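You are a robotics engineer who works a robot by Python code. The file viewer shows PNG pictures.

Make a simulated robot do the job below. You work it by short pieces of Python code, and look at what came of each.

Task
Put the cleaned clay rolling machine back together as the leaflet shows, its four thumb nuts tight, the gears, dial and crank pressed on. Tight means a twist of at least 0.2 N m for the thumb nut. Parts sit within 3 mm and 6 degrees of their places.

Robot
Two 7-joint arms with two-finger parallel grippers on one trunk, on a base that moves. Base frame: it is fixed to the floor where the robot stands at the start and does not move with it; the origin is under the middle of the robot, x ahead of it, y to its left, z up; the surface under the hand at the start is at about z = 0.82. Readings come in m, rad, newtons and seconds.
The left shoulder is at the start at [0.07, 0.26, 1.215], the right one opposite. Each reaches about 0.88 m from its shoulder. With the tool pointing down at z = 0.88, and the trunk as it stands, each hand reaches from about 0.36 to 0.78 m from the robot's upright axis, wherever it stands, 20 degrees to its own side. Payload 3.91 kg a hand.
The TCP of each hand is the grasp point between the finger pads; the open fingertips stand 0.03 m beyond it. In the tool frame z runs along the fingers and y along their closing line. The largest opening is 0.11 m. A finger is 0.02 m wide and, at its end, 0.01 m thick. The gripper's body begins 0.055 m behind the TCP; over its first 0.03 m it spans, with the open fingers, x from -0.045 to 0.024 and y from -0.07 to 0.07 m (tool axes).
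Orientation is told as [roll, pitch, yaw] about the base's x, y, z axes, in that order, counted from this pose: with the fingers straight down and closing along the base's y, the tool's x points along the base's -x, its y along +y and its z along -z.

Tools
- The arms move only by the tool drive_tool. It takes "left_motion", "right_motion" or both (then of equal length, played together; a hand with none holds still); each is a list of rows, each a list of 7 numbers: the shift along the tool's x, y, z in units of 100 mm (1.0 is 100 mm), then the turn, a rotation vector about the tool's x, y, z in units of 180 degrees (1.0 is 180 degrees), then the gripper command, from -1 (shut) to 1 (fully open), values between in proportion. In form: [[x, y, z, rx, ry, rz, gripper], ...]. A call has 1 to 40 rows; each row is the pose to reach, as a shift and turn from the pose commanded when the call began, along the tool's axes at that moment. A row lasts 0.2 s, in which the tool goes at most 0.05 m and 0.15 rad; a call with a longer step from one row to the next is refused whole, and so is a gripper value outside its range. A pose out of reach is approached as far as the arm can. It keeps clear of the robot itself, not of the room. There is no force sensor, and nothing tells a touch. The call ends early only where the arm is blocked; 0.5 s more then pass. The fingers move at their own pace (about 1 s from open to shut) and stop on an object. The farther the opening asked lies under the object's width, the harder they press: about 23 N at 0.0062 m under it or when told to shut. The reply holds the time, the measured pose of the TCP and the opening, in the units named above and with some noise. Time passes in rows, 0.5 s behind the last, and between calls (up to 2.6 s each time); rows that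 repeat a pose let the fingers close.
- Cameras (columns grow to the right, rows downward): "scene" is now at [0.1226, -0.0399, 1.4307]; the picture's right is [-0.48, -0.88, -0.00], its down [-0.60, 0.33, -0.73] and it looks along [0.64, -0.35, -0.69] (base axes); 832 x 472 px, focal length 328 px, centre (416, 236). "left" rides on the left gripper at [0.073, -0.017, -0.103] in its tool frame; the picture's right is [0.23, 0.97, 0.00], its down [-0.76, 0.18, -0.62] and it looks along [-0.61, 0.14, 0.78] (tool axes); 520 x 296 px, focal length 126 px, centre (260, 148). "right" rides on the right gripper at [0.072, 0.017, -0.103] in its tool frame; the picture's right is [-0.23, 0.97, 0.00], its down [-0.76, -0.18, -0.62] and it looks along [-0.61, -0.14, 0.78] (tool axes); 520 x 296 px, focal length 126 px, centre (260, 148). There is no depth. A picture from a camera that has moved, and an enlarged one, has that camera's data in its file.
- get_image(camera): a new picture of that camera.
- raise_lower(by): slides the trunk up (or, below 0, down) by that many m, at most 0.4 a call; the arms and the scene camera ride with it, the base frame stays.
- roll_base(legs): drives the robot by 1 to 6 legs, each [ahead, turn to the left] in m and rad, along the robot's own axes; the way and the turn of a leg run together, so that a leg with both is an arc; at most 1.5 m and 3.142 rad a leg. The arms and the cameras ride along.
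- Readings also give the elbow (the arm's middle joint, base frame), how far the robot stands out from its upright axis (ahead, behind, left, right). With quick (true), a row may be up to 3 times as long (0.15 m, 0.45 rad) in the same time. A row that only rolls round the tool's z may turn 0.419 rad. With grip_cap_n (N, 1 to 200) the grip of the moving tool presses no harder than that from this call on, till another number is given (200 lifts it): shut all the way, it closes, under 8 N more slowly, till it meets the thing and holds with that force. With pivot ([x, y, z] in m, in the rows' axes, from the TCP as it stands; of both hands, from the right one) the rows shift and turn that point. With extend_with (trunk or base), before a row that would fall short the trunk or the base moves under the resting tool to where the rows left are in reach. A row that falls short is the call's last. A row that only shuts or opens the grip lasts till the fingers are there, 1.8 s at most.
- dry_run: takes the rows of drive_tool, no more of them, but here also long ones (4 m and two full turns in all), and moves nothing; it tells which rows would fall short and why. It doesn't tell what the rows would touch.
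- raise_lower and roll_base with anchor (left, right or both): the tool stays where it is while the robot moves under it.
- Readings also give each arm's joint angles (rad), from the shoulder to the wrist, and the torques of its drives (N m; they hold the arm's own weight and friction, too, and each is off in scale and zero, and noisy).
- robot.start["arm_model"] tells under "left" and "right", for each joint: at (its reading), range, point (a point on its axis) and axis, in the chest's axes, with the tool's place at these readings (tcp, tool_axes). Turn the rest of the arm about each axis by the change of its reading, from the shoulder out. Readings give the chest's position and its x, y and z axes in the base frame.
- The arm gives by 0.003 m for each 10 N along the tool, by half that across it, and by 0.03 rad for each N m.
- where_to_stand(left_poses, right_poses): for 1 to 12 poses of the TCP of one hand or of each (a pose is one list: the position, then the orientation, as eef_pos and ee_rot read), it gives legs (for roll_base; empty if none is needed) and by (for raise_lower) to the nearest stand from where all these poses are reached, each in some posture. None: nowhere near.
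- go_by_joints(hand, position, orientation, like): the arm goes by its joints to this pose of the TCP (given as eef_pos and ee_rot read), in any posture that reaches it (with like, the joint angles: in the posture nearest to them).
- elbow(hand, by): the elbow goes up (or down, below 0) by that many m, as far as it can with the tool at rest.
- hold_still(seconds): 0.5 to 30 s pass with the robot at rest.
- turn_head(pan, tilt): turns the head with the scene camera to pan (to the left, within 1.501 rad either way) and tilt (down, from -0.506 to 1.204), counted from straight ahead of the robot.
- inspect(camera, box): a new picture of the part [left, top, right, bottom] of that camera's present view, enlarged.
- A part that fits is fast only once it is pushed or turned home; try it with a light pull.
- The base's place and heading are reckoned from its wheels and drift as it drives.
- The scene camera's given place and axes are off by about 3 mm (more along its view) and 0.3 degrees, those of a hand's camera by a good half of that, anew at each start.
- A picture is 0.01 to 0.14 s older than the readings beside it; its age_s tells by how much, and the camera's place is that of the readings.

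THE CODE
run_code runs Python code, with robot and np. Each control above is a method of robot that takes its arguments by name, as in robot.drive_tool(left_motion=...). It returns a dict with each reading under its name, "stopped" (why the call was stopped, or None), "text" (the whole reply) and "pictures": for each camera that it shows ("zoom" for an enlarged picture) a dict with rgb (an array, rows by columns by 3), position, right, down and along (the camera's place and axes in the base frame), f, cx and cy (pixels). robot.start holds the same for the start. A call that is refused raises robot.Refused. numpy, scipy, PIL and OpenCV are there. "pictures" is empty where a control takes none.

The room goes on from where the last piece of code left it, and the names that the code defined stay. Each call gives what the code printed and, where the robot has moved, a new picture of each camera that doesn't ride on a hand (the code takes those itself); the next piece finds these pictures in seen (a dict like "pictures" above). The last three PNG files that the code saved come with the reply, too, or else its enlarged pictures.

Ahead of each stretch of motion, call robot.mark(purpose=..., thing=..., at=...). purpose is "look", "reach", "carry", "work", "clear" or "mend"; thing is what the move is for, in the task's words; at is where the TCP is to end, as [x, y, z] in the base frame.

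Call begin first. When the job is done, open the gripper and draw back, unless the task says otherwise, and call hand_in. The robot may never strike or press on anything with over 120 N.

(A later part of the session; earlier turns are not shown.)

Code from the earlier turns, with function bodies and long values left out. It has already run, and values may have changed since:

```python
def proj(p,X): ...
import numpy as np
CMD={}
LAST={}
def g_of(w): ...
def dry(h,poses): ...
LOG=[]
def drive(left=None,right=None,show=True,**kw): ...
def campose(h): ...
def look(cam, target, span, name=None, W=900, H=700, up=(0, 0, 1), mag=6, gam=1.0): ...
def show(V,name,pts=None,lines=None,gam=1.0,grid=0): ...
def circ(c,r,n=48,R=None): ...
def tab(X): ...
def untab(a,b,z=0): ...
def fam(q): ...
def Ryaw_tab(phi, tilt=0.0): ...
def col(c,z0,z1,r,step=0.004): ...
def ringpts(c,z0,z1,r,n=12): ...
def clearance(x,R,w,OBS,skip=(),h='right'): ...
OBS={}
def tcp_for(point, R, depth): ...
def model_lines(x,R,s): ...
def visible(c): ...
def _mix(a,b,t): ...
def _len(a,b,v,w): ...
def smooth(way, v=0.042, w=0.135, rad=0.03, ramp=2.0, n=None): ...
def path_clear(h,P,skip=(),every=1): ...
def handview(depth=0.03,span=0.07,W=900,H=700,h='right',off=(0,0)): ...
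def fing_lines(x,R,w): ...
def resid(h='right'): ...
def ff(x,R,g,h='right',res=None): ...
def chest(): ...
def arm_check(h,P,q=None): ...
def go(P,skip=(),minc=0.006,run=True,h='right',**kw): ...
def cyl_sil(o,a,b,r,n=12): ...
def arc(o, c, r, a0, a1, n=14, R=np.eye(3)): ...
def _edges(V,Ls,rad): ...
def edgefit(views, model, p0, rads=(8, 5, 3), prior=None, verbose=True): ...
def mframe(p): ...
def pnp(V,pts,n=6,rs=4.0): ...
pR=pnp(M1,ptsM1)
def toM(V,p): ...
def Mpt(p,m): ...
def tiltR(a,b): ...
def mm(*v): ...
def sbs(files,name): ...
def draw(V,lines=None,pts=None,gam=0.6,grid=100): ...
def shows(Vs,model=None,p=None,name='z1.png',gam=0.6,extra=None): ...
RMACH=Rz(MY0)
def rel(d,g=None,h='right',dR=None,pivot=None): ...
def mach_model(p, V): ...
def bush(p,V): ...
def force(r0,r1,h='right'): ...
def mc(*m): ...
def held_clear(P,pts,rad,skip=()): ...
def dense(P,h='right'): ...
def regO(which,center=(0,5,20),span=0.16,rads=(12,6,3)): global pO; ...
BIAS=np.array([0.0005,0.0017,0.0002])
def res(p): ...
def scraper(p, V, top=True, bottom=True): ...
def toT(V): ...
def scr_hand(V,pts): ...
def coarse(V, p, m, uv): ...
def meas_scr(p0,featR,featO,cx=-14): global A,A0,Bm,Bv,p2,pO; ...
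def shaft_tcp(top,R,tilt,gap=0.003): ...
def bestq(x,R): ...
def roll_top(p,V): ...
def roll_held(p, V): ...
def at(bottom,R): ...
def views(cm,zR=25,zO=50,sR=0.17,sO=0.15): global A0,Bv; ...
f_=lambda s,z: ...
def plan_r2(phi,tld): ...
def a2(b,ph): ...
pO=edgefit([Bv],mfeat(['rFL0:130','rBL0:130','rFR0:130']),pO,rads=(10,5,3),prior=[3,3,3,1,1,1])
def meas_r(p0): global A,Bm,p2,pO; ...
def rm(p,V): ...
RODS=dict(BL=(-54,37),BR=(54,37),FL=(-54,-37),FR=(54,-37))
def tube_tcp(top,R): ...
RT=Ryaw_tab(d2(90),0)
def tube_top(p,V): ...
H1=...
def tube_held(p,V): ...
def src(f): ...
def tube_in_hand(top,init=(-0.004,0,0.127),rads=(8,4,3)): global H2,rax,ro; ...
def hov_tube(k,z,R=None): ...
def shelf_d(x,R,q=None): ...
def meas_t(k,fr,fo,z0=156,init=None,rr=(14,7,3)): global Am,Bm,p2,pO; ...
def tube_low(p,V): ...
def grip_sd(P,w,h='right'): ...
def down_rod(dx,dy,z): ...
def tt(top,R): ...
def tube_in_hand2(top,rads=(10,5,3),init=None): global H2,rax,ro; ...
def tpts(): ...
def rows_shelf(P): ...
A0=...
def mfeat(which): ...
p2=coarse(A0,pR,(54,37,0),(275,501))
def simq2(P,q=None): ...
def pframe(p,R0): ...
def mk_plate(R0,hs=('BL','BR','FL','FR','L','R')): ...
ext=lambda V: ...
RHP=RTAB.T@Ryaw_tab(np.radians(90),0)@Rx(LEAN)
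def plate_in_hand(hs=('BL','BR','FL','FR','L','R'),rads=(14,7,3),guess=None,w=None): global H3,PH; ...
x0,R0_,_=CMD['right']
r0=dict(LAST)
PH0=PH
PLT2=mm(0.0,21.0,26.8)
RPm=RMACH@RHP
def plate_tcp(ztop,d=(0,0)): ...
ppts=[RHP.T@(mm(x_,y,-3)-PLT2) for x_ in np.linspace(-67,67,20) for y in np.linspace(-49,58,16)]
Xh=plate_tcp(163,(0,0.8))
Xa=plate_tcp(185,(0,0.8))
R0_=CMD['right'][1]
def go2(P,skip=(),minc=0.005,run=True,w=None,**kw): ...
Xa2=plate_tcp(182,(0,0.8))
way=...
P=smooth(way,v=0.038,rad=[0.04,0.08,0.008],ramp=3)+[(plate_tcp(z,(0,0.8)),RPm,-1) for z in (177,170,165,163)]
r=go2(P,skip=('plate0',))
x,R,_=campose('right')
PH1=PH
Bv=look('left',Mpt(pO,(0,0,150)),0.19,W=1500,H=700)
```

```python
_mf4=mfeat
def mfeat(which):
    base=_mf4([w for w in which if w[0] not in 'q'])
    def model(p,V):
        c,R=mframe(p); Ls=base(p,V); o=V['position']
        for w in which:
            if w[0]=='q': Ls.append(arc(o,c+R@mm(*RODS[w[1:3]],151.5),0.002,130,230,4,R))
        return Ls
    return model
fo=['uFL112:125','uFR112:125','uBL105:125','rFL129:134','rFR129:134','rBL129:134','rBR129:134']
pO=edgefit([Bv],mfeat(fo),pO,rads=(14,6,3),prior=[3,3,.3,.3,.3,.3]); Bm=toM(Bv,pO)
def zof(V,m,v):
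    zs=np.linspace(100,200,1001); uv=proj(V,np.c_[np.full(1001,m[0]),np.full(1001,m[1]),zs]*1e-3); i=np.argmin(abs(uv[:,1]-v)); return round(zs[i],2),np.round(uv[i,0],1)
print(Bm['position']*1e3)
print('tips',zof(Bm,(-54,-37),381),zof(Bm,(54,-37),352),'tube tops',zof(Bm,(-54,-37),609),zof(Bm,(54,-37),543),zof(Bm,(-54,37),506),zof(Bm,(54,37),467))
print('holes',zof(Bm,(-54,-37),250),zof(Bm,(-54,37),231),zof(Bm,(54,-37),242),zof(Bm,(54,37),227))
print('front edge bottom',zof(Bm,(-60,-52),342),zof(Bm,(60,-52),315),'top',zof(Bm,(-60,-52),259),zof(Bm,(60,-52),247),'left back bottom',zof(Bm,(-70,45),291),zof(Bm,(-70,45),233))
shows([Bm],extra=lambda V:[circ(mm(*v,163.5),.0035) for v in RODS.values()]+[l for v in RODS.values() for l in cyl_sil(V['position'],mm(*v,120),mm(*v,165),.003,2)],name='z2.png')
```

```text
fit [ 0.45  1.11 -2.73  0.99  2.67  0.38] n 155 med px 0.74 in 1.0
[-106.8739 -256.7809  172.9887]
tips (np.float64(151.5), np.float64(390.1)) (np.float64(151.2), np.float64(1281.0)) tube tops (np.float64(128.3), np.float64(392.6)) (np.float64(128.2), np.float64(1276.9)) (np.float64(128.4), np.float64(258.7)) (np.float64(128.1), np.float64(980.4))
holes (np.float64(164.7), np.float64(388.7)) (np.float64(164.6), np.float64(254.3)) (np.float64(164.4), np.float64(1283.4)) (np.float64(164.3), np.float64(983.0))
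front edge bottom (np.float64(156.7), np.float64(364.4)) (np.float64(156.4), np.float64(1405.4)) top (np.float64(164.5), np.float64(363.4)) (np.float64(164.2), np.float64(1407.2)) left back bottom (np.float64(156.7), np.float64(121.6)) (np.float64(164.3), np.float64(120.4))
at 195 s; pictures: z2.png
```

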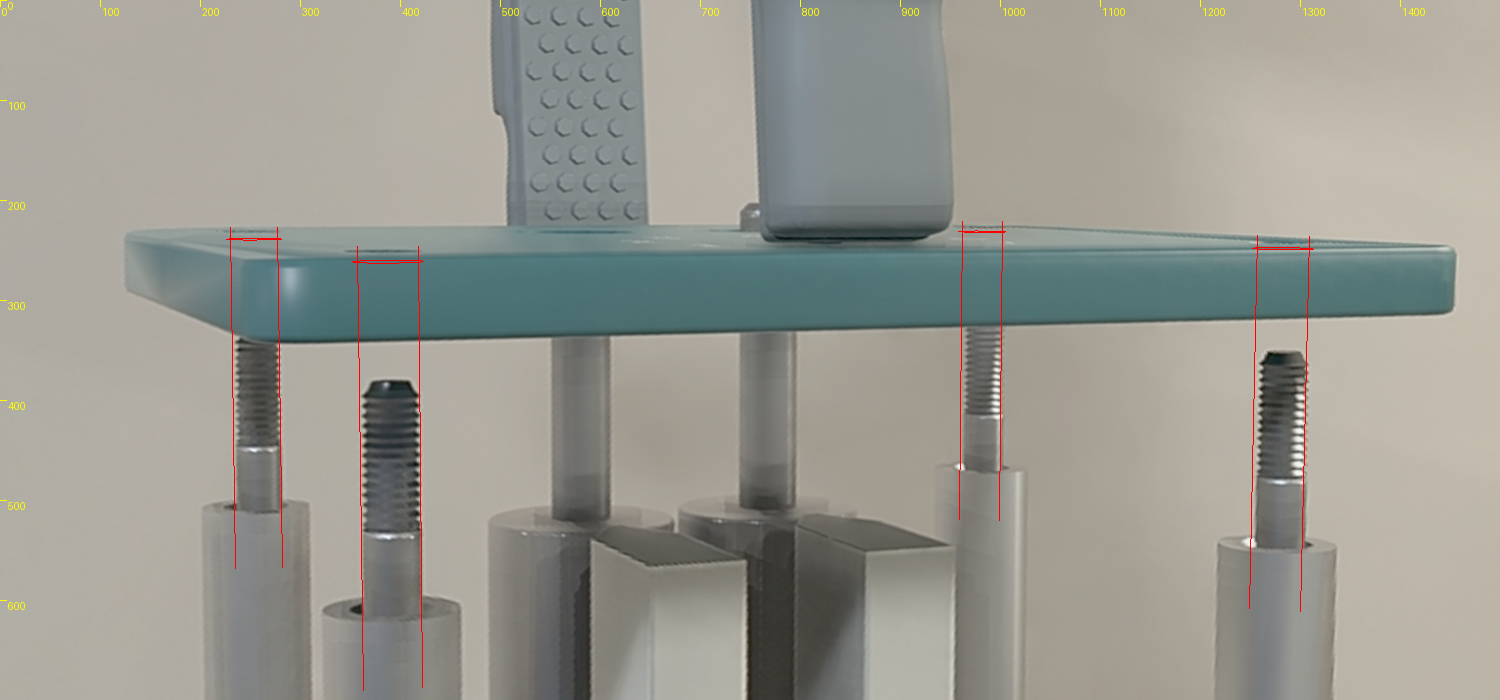

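```python
r0=dict(LAST)
P=[rel([0.6,-0.3,-z]) for z in (1.5,4.5,7.5,11,16,21,25.5,28,29.3)]
r=go2(P,skip=('plate0',)); print(force(r0,r))
x,R,_=campose('right')
plate_in_hand(hs=('FL','FR','L'),rads=(7,4,3),guess=(x+R@PH[0],R@PH[1]))
Bv=look('left',Mpt(pO,(0,0,135)),0.19,W=1500,H=700); show(Bv,'z2.png',gam=0.7,grid=100)
```

```text
9 rows (0.0125, 'sR', 'tip', 8) {'q': array([ 1.82, -0.01,  2.35,  1.02,  1.14,  0.62, -0.12]), 'err': np.float64(0.0), 'leaf': np.float64(0.151), 'shelf': np.float64(0.054), 'marg': np.float64(0.22)} every row is in reach
right t 196.6 cmd [ 0.7198 -0.0027  0.997 ] read-cmd [-1.3757  2.2413  1.9615] cam-cmd [0.7646 3.1547 2.9395] rot mrad [ 2.2 -0.4  0.4] w 0.0887
   q [ 1.805 -0.021  2.3    0.998  1.197  0.586 -0.077] tau [27.45 -1.9  -4.35 -3.33  0.44 -0.08  0.04] chest [0.0208, -0.2064, 1.2636]
(array([ 0. ,  0.4, -1.7]), array([ 0.06, -0.01,  0.01]))
fit [699.36   0.84 972.44   0.4    1.06   0.88] n 43 med px 0.5 in 1.0
TCP in plate [-1.2523 21.5188 27.2545] rot err [-13.7   8.9  -3.8] tips [array([ -1.7, -26.5,   3.5]), array([-1.4, 61.4, -8.5])] plate tilt [ -5.8 -14.3 999.9]
at 197 s; pictures: scene, z1.png, z2.png
```

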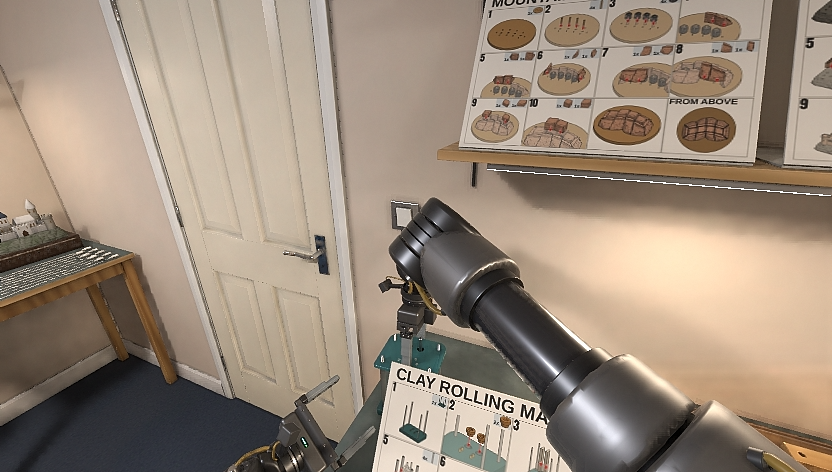

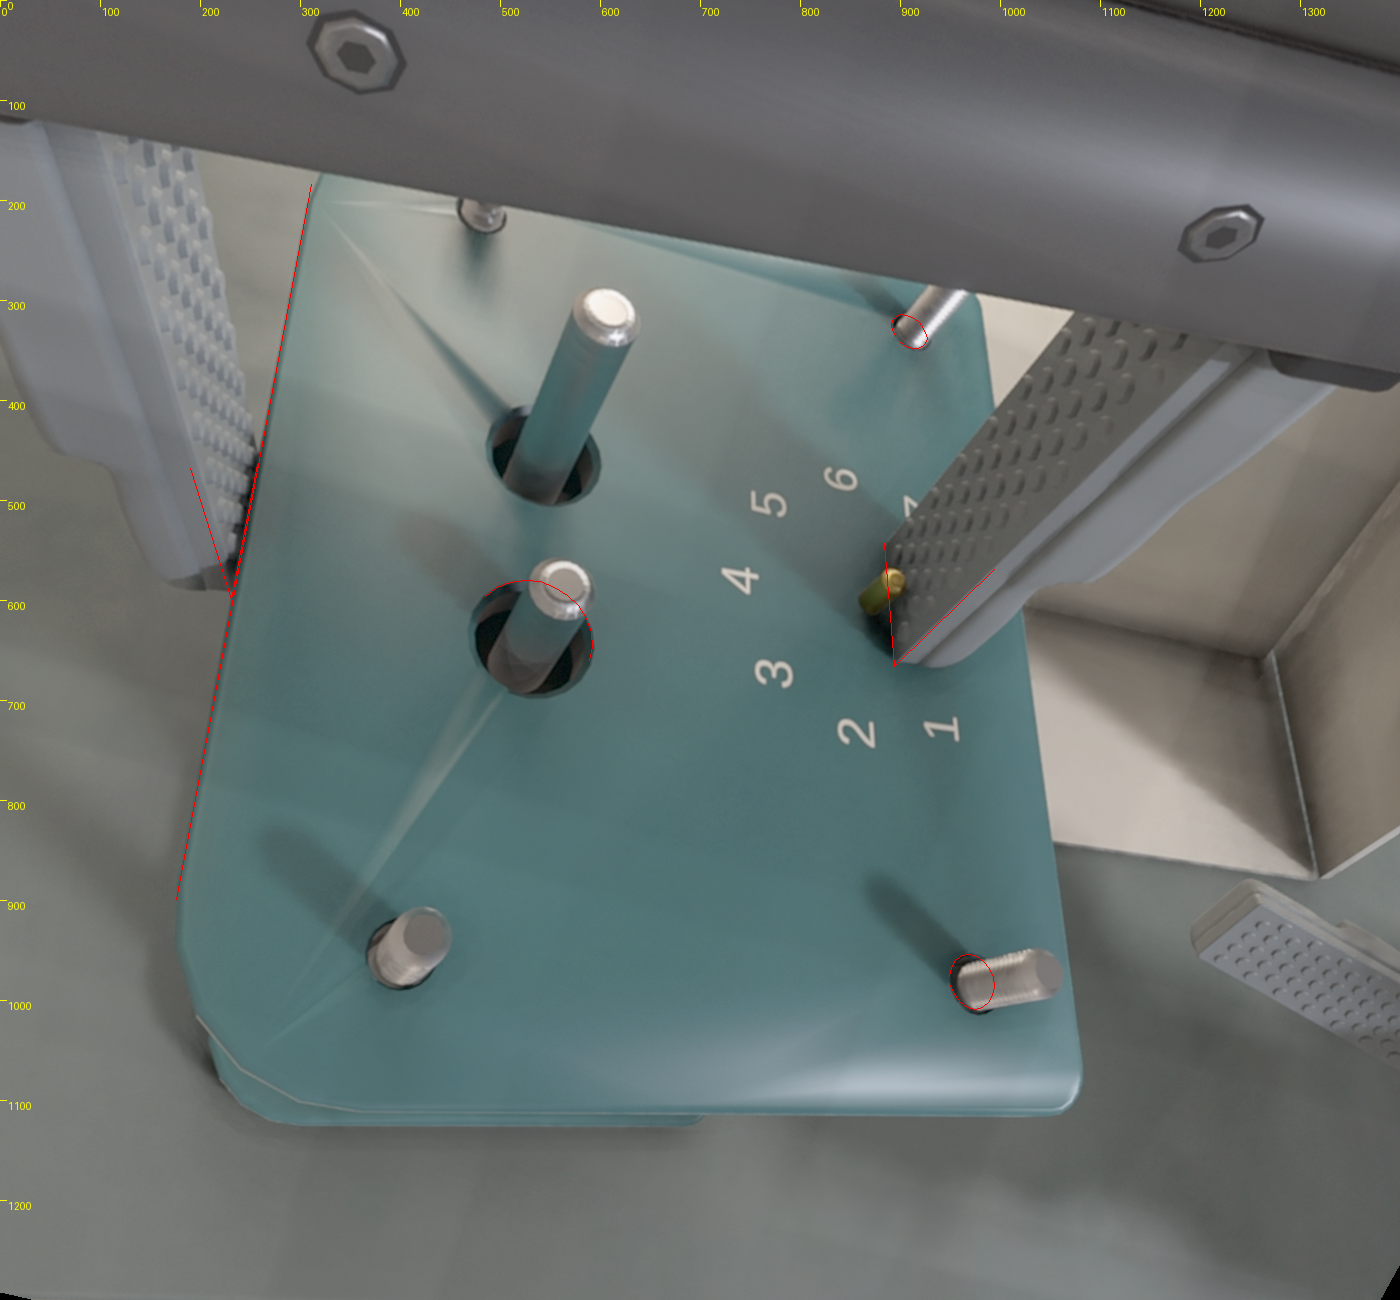

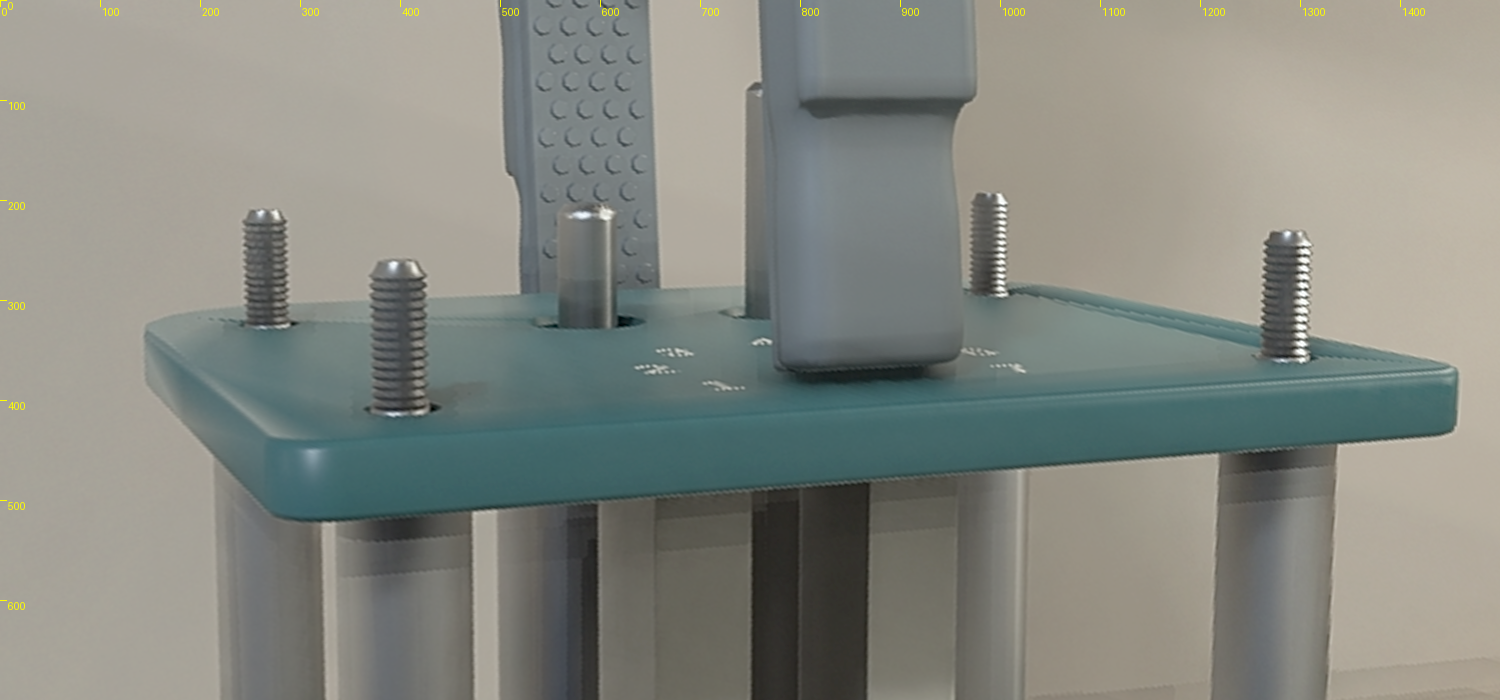

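```python
Bm=toM(Bv,pO)
print('tips',zof(Bm,(-54,-37),259),zof(Bm,(54,-37),230),zof(Bm,(-54,37),209),zof(Bm,(54,37),192),'holes',zof(Bm,(-54,-37),408),zof(Bm,(54,-37),356),zof(Bm,(-54,37),323),zof(Bm,(54,37),292))
print('finger',zof(Bm,(0,-36),371),zof(Bm,(0,-36),100),'shafts',zof(Bm,(-14,25),202),zof(Bm,(14,25),82))
for i,(cm_,rd) in enumerate(LOG[:22]):
    x,R,g=cm_['right']; print(i,rd['time'],np.round(tab(x),4),np.round(R[:,2],2),round(g,2),rd['right_gripper_width'])
shows([look('left',Mpt(pO,(0,-30,145)),0.05,W=900,H=700)],name='z1.png')
```

```text
tips (np.float64(151.7), np.float64(397.6)) (np.float64(151.5), np.float64(1285.7)) (np.float64(151.7), np.float64(263.6)) (np.float64(151.5), np.float64(987.7)) holes (np.float64(136.5), np.float64(400.5)) (np.float64(136.3), np.float64(1281.3)) (np.float64(136.6), np.float64(266.8)) (np.float64(136.4), np.float64(986.0))
finger (np.float64(137.2), np.float64(873.8)) (np.float64(167.3), np.float64(876.4)) shafts (np.float64(152.5), np.float64(581.6)) (np.float64(168.3), np.float64(774.8))
0 2.5 [ 0.0611 -0.5686  1.0815] [ 0.  0. -1.] 1.0 0.11
1 6.5 [-0.1749 -0.9534  1.17  ] [ 0.  0. -1.] 1.0 0.11
2 32.7 [ 0.3233 -0.6875  0.9488] [ 0.01 -0.12 -0.99] -0.35 0.0363
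3 34.9 [ 0.3267 -0.6901  0.8655] [ 0.02 -0.12 -0.99] -1.0 0.0186
4 39.7 [ 0.3638 -0.1116  0.952 ] [-0.08 -0.09 -0.99] -1.0 0.0186
5 41.3 [ 0.3659 -0.1137  0.8814] [-0.08 -0.09 -0.99] -1.0 0.0186
6 42.6 [ 0.3665 -0.1143  0.8689] [-0.08 -0.09 -0.99] -1.0 0.0186
7 48.8 [ 0.4721 -0.7988  0.965 ] [ 0.07  0.02 -1.  ] -0.44 0.0313
8 51.1 [ 0.4731 -0.802   0.8652] [ 0.06  0.02 -1.  ] -1.0 0.0183
9 57.7 [ 0.362  -0.0911  0.8828] [ 0.05  0.05 -1.  ] -1.0 0.0183
10 58.9 [ 0.3617 -0.0908  0.869 ] [ 0.05  0.05 -1.  ] -1.0 0.0183
11 64.0 [ 0.4028 -0.6678  0.9958] [ 0.  0. -1.] -0.49 0.028
12 65.6 [ 0.4011 -0.6656  0.9588] [ 0.  0. -1.] -1.0 0.0112
13 69.8 [ 0.3299 -0.0914  0.9832] [ 0.  0. -1.] -1.0 0.0111
14 71.5 [ 0.329  -0.0909  0.9747] [ 0.  0. -1.] -1.0 0.0111
15 72.2 [ 0.3287 -0.0909  0.9679] [ 0.  0. -1.] -1.0 0.0111
16 78.2 [ 0.4011 -0.7361  0.9588] [ 0.  0. -1.] -1.0 0.0111
17 82.8 [ 0.3309 -0.119   0.9832] [ 0.  0. -1.] -1.0 0.0111
18 84.4 [ 0.3305 -0.1185  0.9684] [ 0.  0. -1.] -1.0 0.0111
19 89.8 [ 0.512  -0.8849  1.0272] [ 0.12 -0.15 -0.98] -0.56 0.0232
20 91.8 [ 0.5127 -0.8823  0.9926] [ 0.12 -0.15 -0.98] -1.0 0.0074
21 98.2 [ 0.3622 -0.09    1.0165] [ 0.19 -0.01 -0.98] -1.0 0.0074
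at 197 s; pictures: z1.png
```

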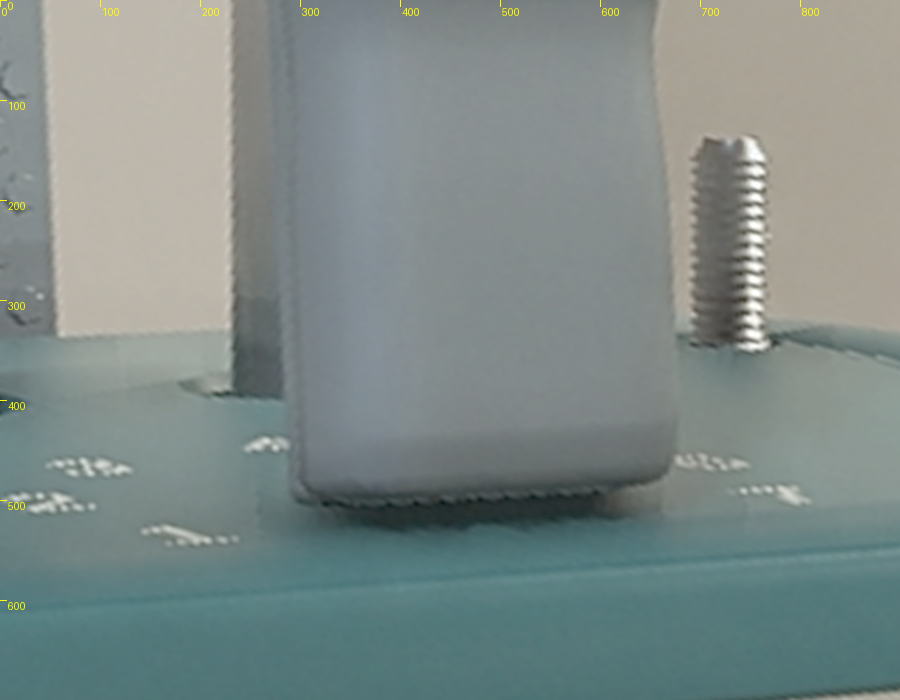

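```python
OBS.pop('plate0')
OBS['top']=np.array([[*mc(x_,y,134),0.002] for x_ in np.linspace(-68,68,28) for y in np.linspace(-50,58,23)])
OBS['pin']=col(mc(0,-25,0),0.9725,0.9815,0.002,0.002)
OBS['tpins']=np.vstack([col(untab(0.517,b,0),0.824,0.856,0.003) for b in (-0.652,-0.702,-0.752,-0.802)])
OBS['rails']=np.array([[*untab(a,b,0.839),0.005] for b in (-0.884,-0.962) for a in np.arange(0.305,0.425,0.005)])
x0,R0_,_=CMD['right']; gB=g_of(0.034)
XB1=untab(0.4588,-0.7542,0.8640)-BIAS*[1,1,0]
way=[(x0,R0_,g_of(0.103)),(x0+[0,0,0.058],R0_,g_of(0.103)),(untab(0.36,-0.36,1.045),RT,g_of(0.07)),(untab(0.44,-0.70,0.96),RT,gB),(XB1+[0,0,0.04],RT,gB),(XB1,RT,gB)]
P=smooth(way,rad=[0.02,0.06,0.05,0.02],ramp=2.5)
print(path_clear('right',dense(P),skip=('top','pin')))
robot.mark(purpose='clear',thing='top plate',at=[float(v) for v in x0+[0,0,0.058]])
drive(right=[way[0]],show=False)
robot.mark(purpose='reach',thing='upper bushing',at=[float(v) for v in XB1])
r=go(P,skip=('top','pin','b1'),minc=0.004)
def bush_in_hand(init=(-0.001,0,0.027),rads=(20,10,4)):
    global H1,bo
    H1=handview(0.03,0.07); c0=H1['x']+H1['R']@np.array(init)
    p=edgefit([H1],bush,c0*1e3,rads=rads,prior=[4,4,1.0]); shows([H1],bush,p); bo=H1['R'].T@(mm(*p)-H1['x']); print('top in tool',bo*1e3,'tab',tab(mm(*p)))
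bush_in_hand()
```

```text
(0.0069, 'b1', 'tip', 97)
22 rows (0.0238, 'sR', 'tip', 0) {'q': array([ 1.5 ,  1.1 ,  2.22,  1.03,  1.04,  0.26, -1.26]), 'err': np.float64(0.0), 'leaf': np.float64(0.092), 'shelf': np.float64(0.025), 'marg': np.float64(0.2)} every row is in reach
right t 202.9 cmd [ 0.7164 -0.6627  0.864 ] read-cmd [ 1.2338  3.5879 -0.7   ] cam-cmd [0.8202 2.603  0.4231] rot mrad [ 3.3 -5.6  0.3] w 0.0348
   q [ 1.503  1.096  2.218  1.037  1.038  0.253 -1.264] tau [ 6.05  0.72 -5.32 -1.23  0.09 -0.17  0.07] chest [0.0198, -0.2061, 1.2632]
fit [ 717.49 -661.24  837.22] n 48 med px 0.26 in 1.0
top in tool [-1.2038  0.3369 27.2042] tab [ 0.4595 -0.7544  0.8372]
at 203 s; pictures: scene, z1.png
```

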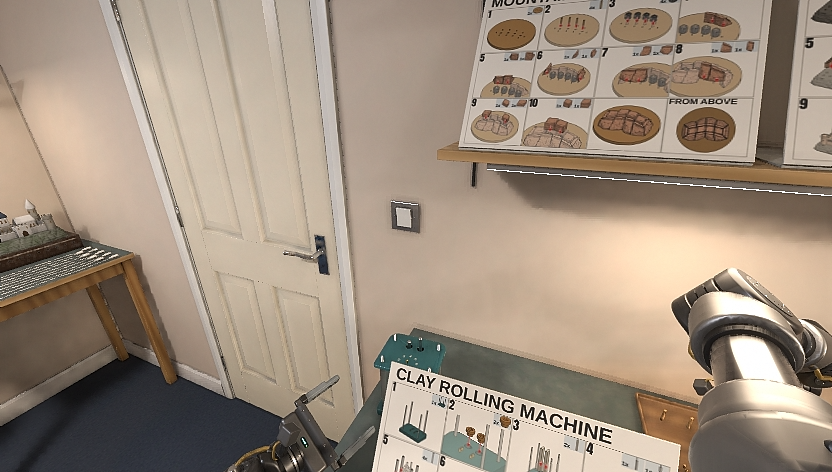

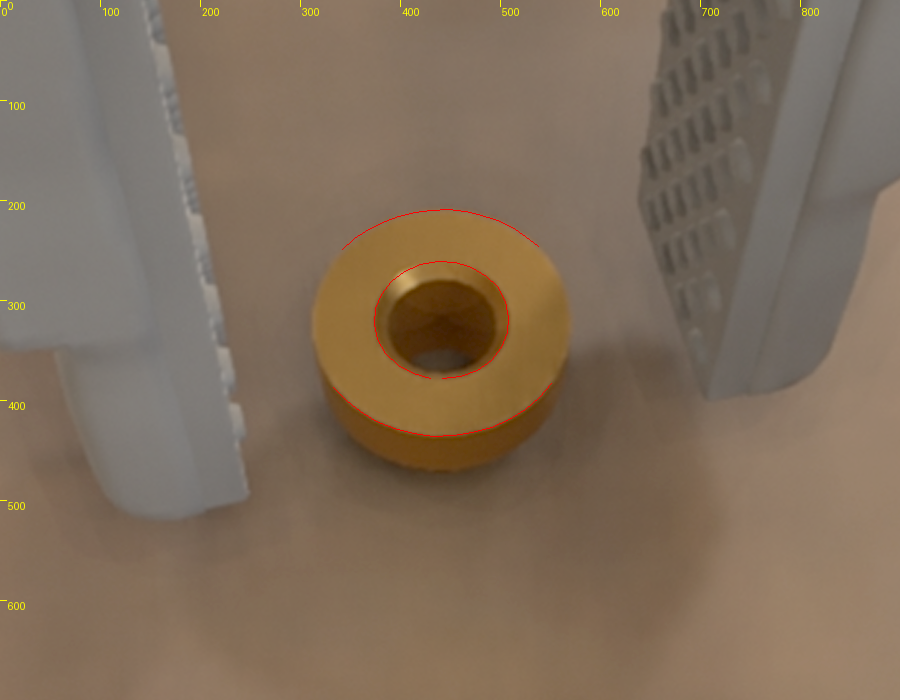

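```python
x0=CMD['right'][0]; drive(right=[(x0,RT,-1)],show=False); print(LAST['right_gripper_width']); OBS.pop('b1')
bush_in_hand(init=bo,rads=(8,4))
RTm=Ryaw_tab(np.radians(93.6),0)
def part_tcp(ex,ey,ztop,o,R): return mc(ex,ey,ztop)-R@(np.array([o[0]+0.0012,0,o[2]-0.0008]))
Xh=part_tcp(-14,25.8,156.5+13,bo,RTm)
way=[CMD['right'],(x0+[0,0,0.06],RT,-1),(untab(0.365,-0.36,1.045),RTm,-1),(Xh+[0,0,0.026],RTm,-1),(Xh,RTm,-1)]
P=smooth(way,rad=[0.04,0.06,0.014],ramp=2.5)
hc=held_clear(dense(P)[3:],[bo+[0,0,0.006]],0.011,skip=('roL',)); print(hc)
if hc[0]>0.004 and LAST['right_gripper_width']>0.017:
    robot.mark(purpose='carry',thing='upper bushing',at=[float(v) for v in part_tcp(-14,25,142,bo,RTm)])
    r=go2(P,skip=('roL',))
    views((-14,25),zR=145,zO=155,sR=0.13,sO=0.12); shows([A0,Bv],name='z2.png')
```

```text
0.0185
fit [ 717.99 -661.61  836.5 ] n 34 med px 0.72 in 0.94
top in tool [-1.4351  0.5483 27.4398] tab [ 0.46   -0.7546  0.8365]
(0.0063, 'roR', 101)
21 rows (0.0161, 'roR', 'tip', 111) {'q': array([ 1.85, -0.13,  2.18,  1.07,  1.18,  0.52, -0.07]), 'err': np.float64(0.0), 'leaf': np.float64(0.095), 'shelf': np.float64(0.031), 'marg': np.float64(0.23)} every row is in reach
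right t 208.5 cmd [0.7254 0.0116 1.0327] read-cmd [ 0.1777  3.3647 -0.5783] cam-cmd [-0.0813  2.7905  2.0398] rot mrad [-0.3 -4.3  0.8] w 0.0185
   q [ 1.866 -0.124  2.224  1.082  1.145  0.541 -0.091] tau [26.82 -1.3  -5.33 -2.72  0.19 -0.08  0.04] chest [0.0196, -0.2058, 1.2632]
at 209 s; pictures: scene, z1.png, z2.png
```

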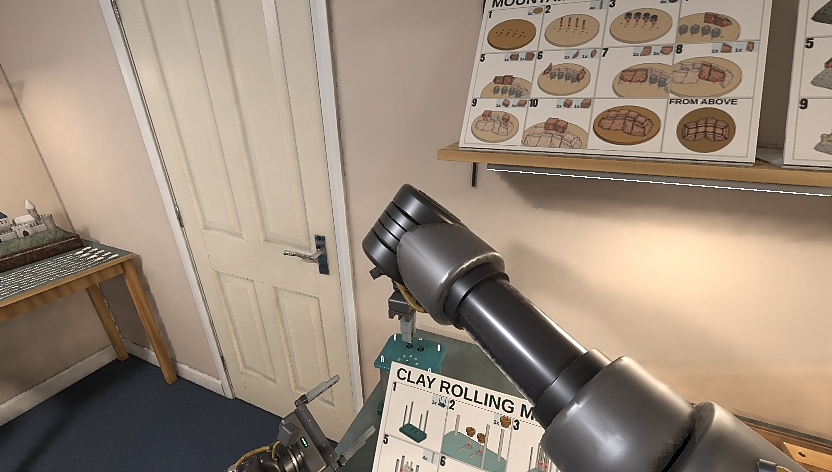

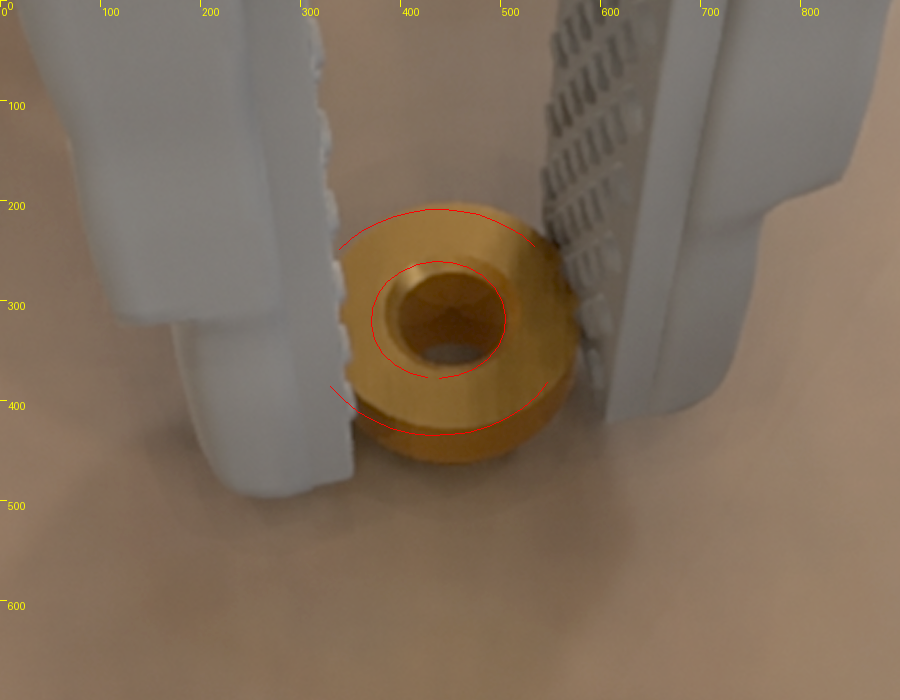

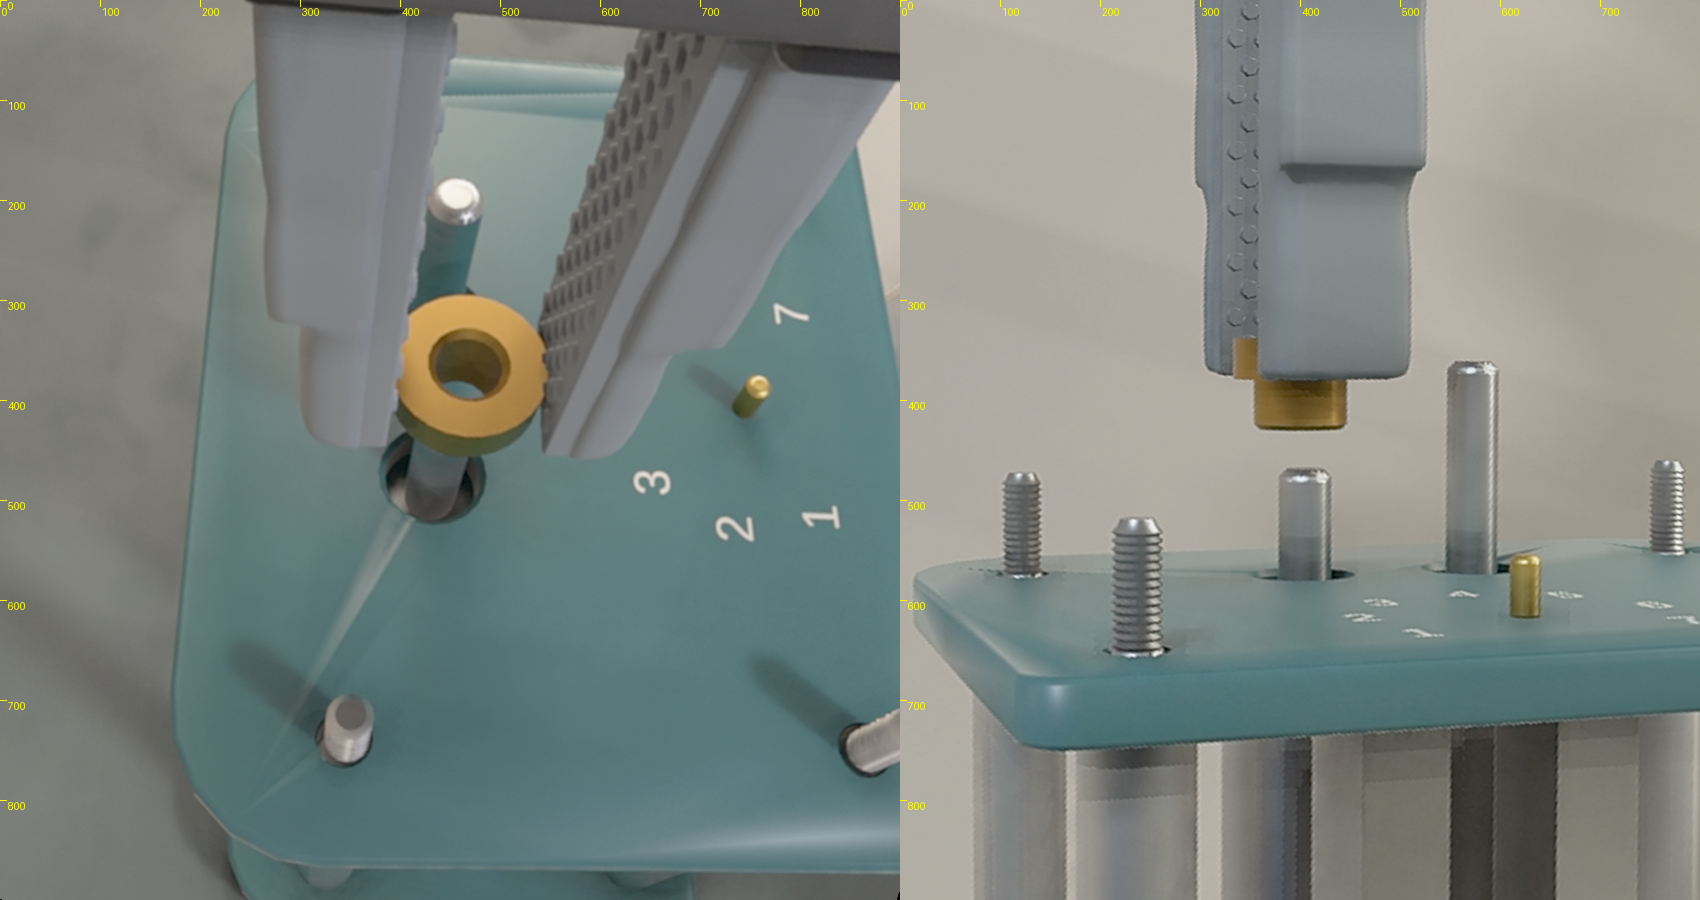

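```python
ZP=136.2
_mf5=mfeat
def mfeat(which):
    base=_mf5([w for w in which if w[0] not in 'HTP'])
    def model(p,V):
        c,R=mframe(p); Ls=base(p,V); o=V['position']; f=lambda *m:c+R@mm(*m)
        for w in which:
            if w in('HL','HR'): Ls.append(arc(o,f(-14 if w=='HL' else 14,25,ZP),0.008,-95,95,16,R))
            elif w[0]=='H': Ls.append(arc(o,f(*RODS[w[1:3]],ZP),0.0036,-90,90,8,R))
            if w[0]=='T': Ls.append(arc(o,f(*RODS[w[1:3]],151.5),0.002,0,330,12,R))
            if w=='P': Ls+=cyl_sil(o,f(0,-25,ZP+1),f(0,-25,ZP+7),0.002,5)+[arc(o,f(0,-25,ZP),0.002,-50,50,5,R)]
        return Ls
    return model
def bush2(p,V):
    c=mm(*p[:3]); o=V['position']; z=mm(0,0,1)
    if V['cam']=='right': return [arc(o,c,.01,-55,55),arc(o,c,.01,130,230),arc(o,c,.00518,0,350,24)]
    return [arc(o,c-z*13,0.0064,-50,50)]+cyl_sil(o,c-z*12,c-z*7,0.0069,6)
FO=['rFL139:148','rBL139:148','rBR139:148','P']
def meas_b(fr,fo,model,init,rr=(6,4,3),prior=None):
    global p2,pO,Am,Bm
    p2=edgefit([A0],mfeat(fr),p2,rads=rr,prior=[3,3,1,.3,.3,.3])
    pO=edgefit([Bv],mfeat(fo),pO,rads=(10,5,3),prior=[3,3,.3,.3,.3,.3])
    shows([A0],mfeat(fr),p2,name='z2.png')
    Am=toM(A0,p2); Bm=toM(Bv,pO)
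    p=edgefit([Am,Bm],model,init,rads=(10,5,3),prior=prior or [3,3,3]); shows([Am,Bm],model,p,extra=lambda V:[l for x_ in (-14,14) for l in cyl_sil(V['position'],mm(x_,25,137),mm(x_,25,152),.004,2)]+[circ(mm(*v,151.5),.002) for v in RODS.values()])
    return p
p2=coarse(A0,pR,(-54,37,151.5),(351,714))
pt=meas_b(['HL','HBL','HFL','TBL','P'],FO,bush2,[-14.6,25,171])
```

```text
fit [ 2.61 -1.49 -3.32  1.83 -0.91  2.41] n 54 med px 0.83 in 1.0
fit [ 2.41  0.07 -2.87  0.99  2.68  0.38] n 73 med px 0.34 in 1.0
fit [-14.54  24.18 171.3 ] n 78 med px 0.33 in 1.0
at 209 s; pictures: z2.png, z1.png
```

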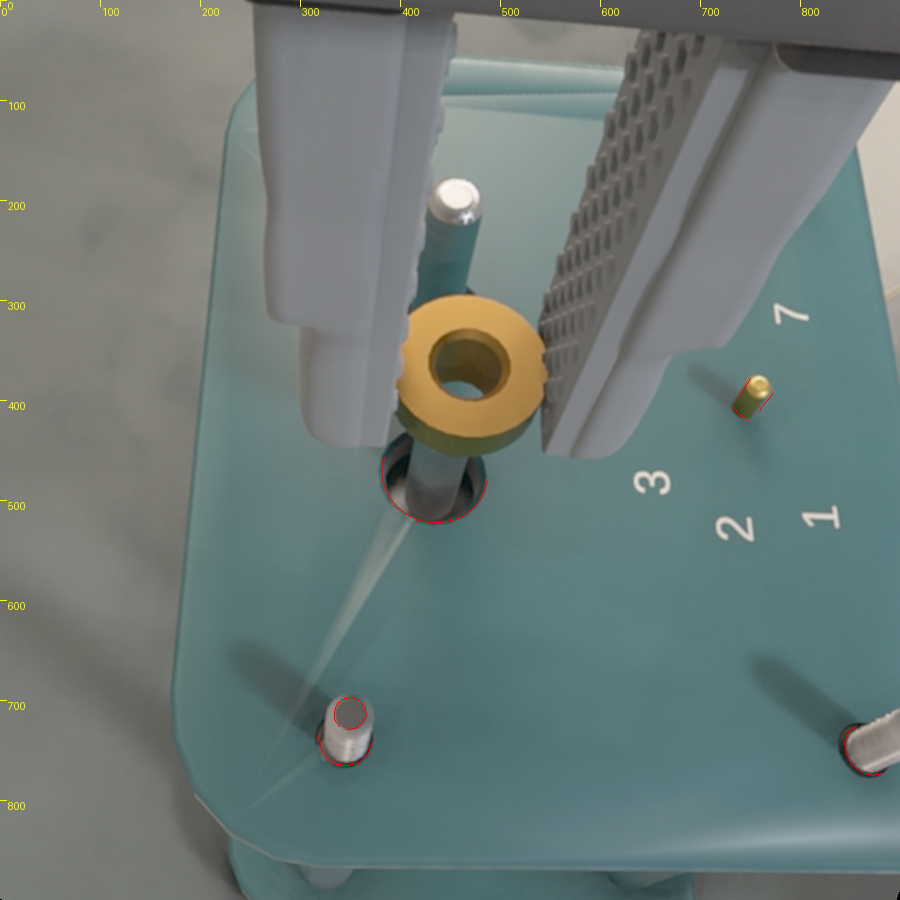

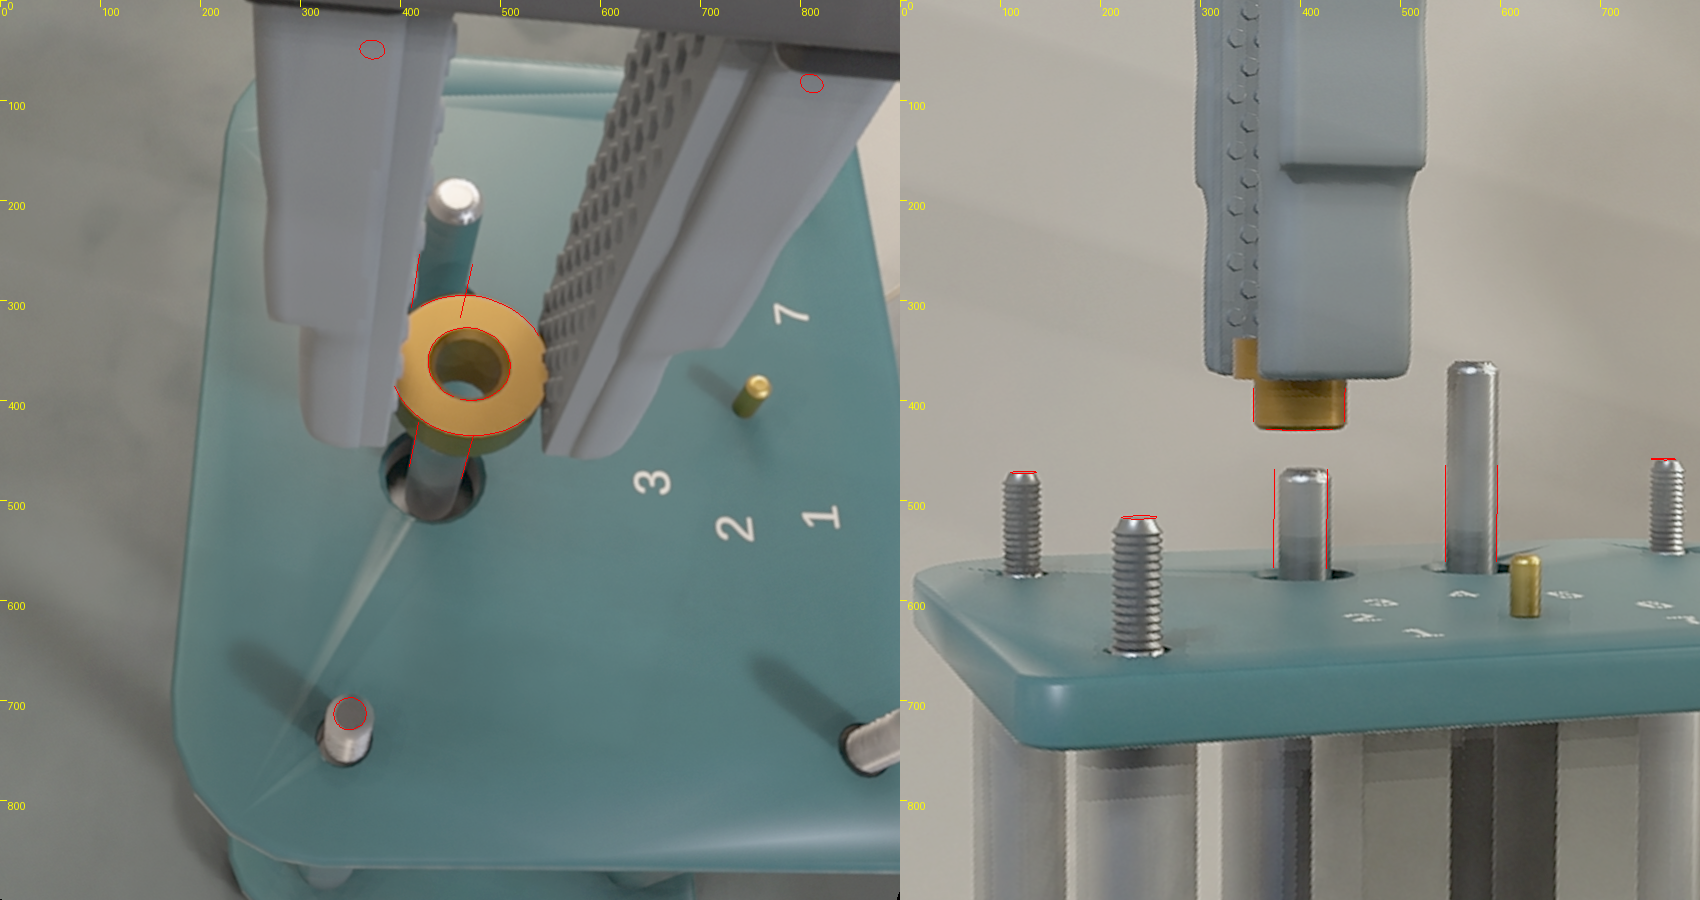

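```python
r0=dict(LAST)
P=[rel([0.9,0.8,-z]) for z in (2,5.5,8.5,13)]+[rel([0.8,0.8,-z]) for z in (18,21.5,24,27,29.5,30.8)]
r=go2(P,skip=('roL','top')); print(force(r0,r))
views((-14,25),zR=140,zO=145,sR=0.10,sO=0.08); shows([A0,Bv])
```

```text
10 rows (0.0089, 'sL', 'tip', 9) {'q': array([ 1.81, -0.12,  2.23,  1.08,  1.11,  0.5 , -0.11]), 'err': np.float64(0.0), 'leaf': np.float64(0.141), 'shelf': np.float64(0.053), 'marg': np.float64(0.28)} every row is in reach
right t 210.6 cmd [0.7261 0.0108 1.0019] read-cmd [0.0547 4.4349 2.1217] cam-cmd [1.1188 3.8354 3.4383] rot mrad [ 1.3 -3.8  0.4] w 0.0185
   q [ 1.812 -0.12   2.225  1.066  1.115  0.504 -0.098] tau [24.39 -1.52 -4.99 -2.44 -0.05 -0.3   0.01] chest [0.0196, -0.2059, 1.2632]
(array([-1.1,  1.1, -4.7]), array([ 0.02, -0.02,  0.03]))
at 211 s; pictures: scene, z1.png
```

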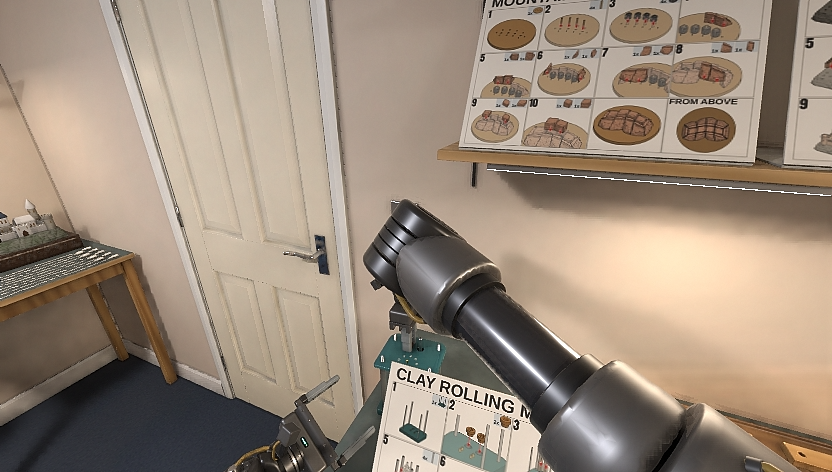

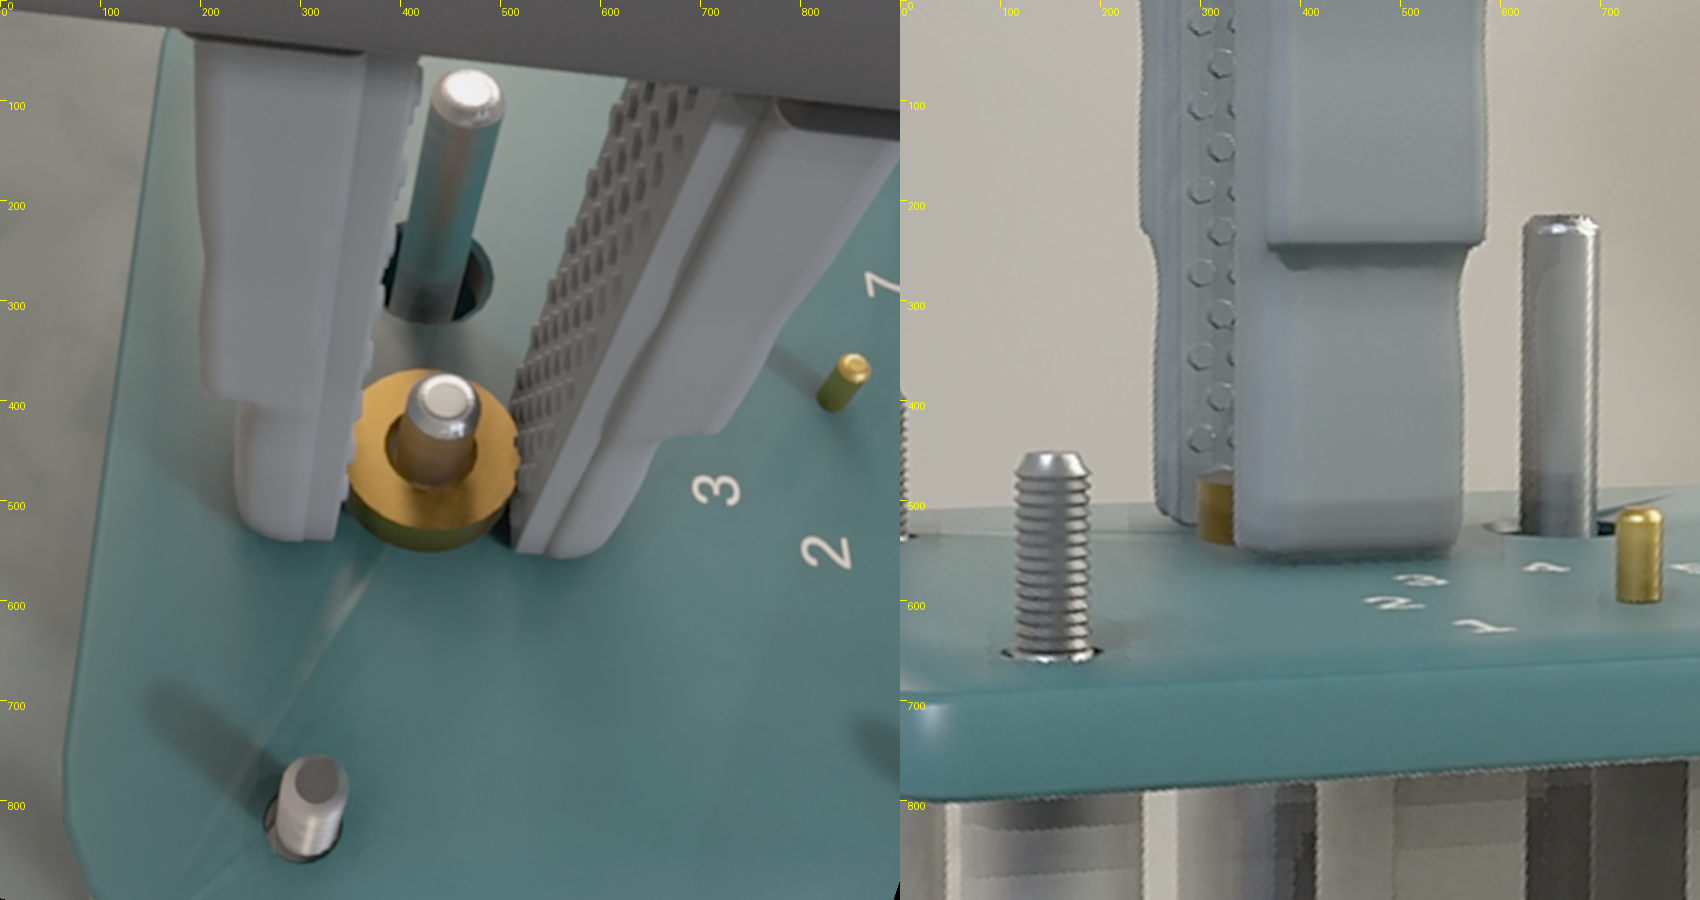

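```python
OBS['ubL']=ringpts(mc(-14,25,0),0.973,0.9787,0.010)
x0,R0_,_=CMD['right']; g30=g_of(0.030)
XB2=untab(0.3919,-0.7059,0.8648)-BIAS*[1,1,0]
way=[(x0,R0_,g30),(x0+[0,0,0.055],R0_,g30),(untab(0.365,-0.36,1.045),RT,gB),(untab(0.385,-0.66,0.96),RT,gB),(XB2+[0,0,0.04],RT,gB),(XB2,RT,gB)]
P=smooth(way,rad=[0.018,0.06,0.05,0.02],ramp=2.5)
print(path_clear('right',dense(P)[2:],skip=('top','ubL','roL','sL')))
robot.mark(purpose='clear',thing='upper bushing',at=[float(v) for v in x0+[0,0,0.055]])
drive(right=[way[0]],show=False)
robot.mark(purpose='reach',thing='upper bushing',at=[float(v) for v in XB2])
r=go(P,skip=('top','ubL','roL','sL','b2'),minc=0.004)
bush_in_hand(init=(-0.001,0,0.028))
```

```text
(0.0049, 'b2', 'tip', 90)
21 rows (0.016, 'roR', 'finger', 0) {'q': array([ 1.54,  0.88,  2.09,  1.5 ,  1.08,  0.02, -1.44]), 'err': np.float64(0.0), 'leaf': np.float64(0.095), 'shelf': np.float64(0.033), 'marg': np.float64(0.23)} every row is in reach
right t 216.2 cmd [ 0.6577 -0.6046  0.8648] read-cmd [ 1.1752  3.8389 -0.5   ] cam-cmd [1.1169 4.256  1.0262] rot mrad [ 2.4 -3.9  0.8] w 0.0345
   q [ 1.552  0.881  2.098  1.503  1.061  0.019 -1.443] tau [ 8.5  -0.43 -6.75 -0.11  0.11 -0.17  0.12] chest [0.0199, -0.2074, 1.2654]
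fit [ 658.32 -602.08  837.36] n 52 med px 0.32 in 1.0
top in tool [-1.8373 -0.3518 28.459 ] tab [ 0.3919 -0.705   0.8374]
at 216 s; pictures: scene, z1.png
```

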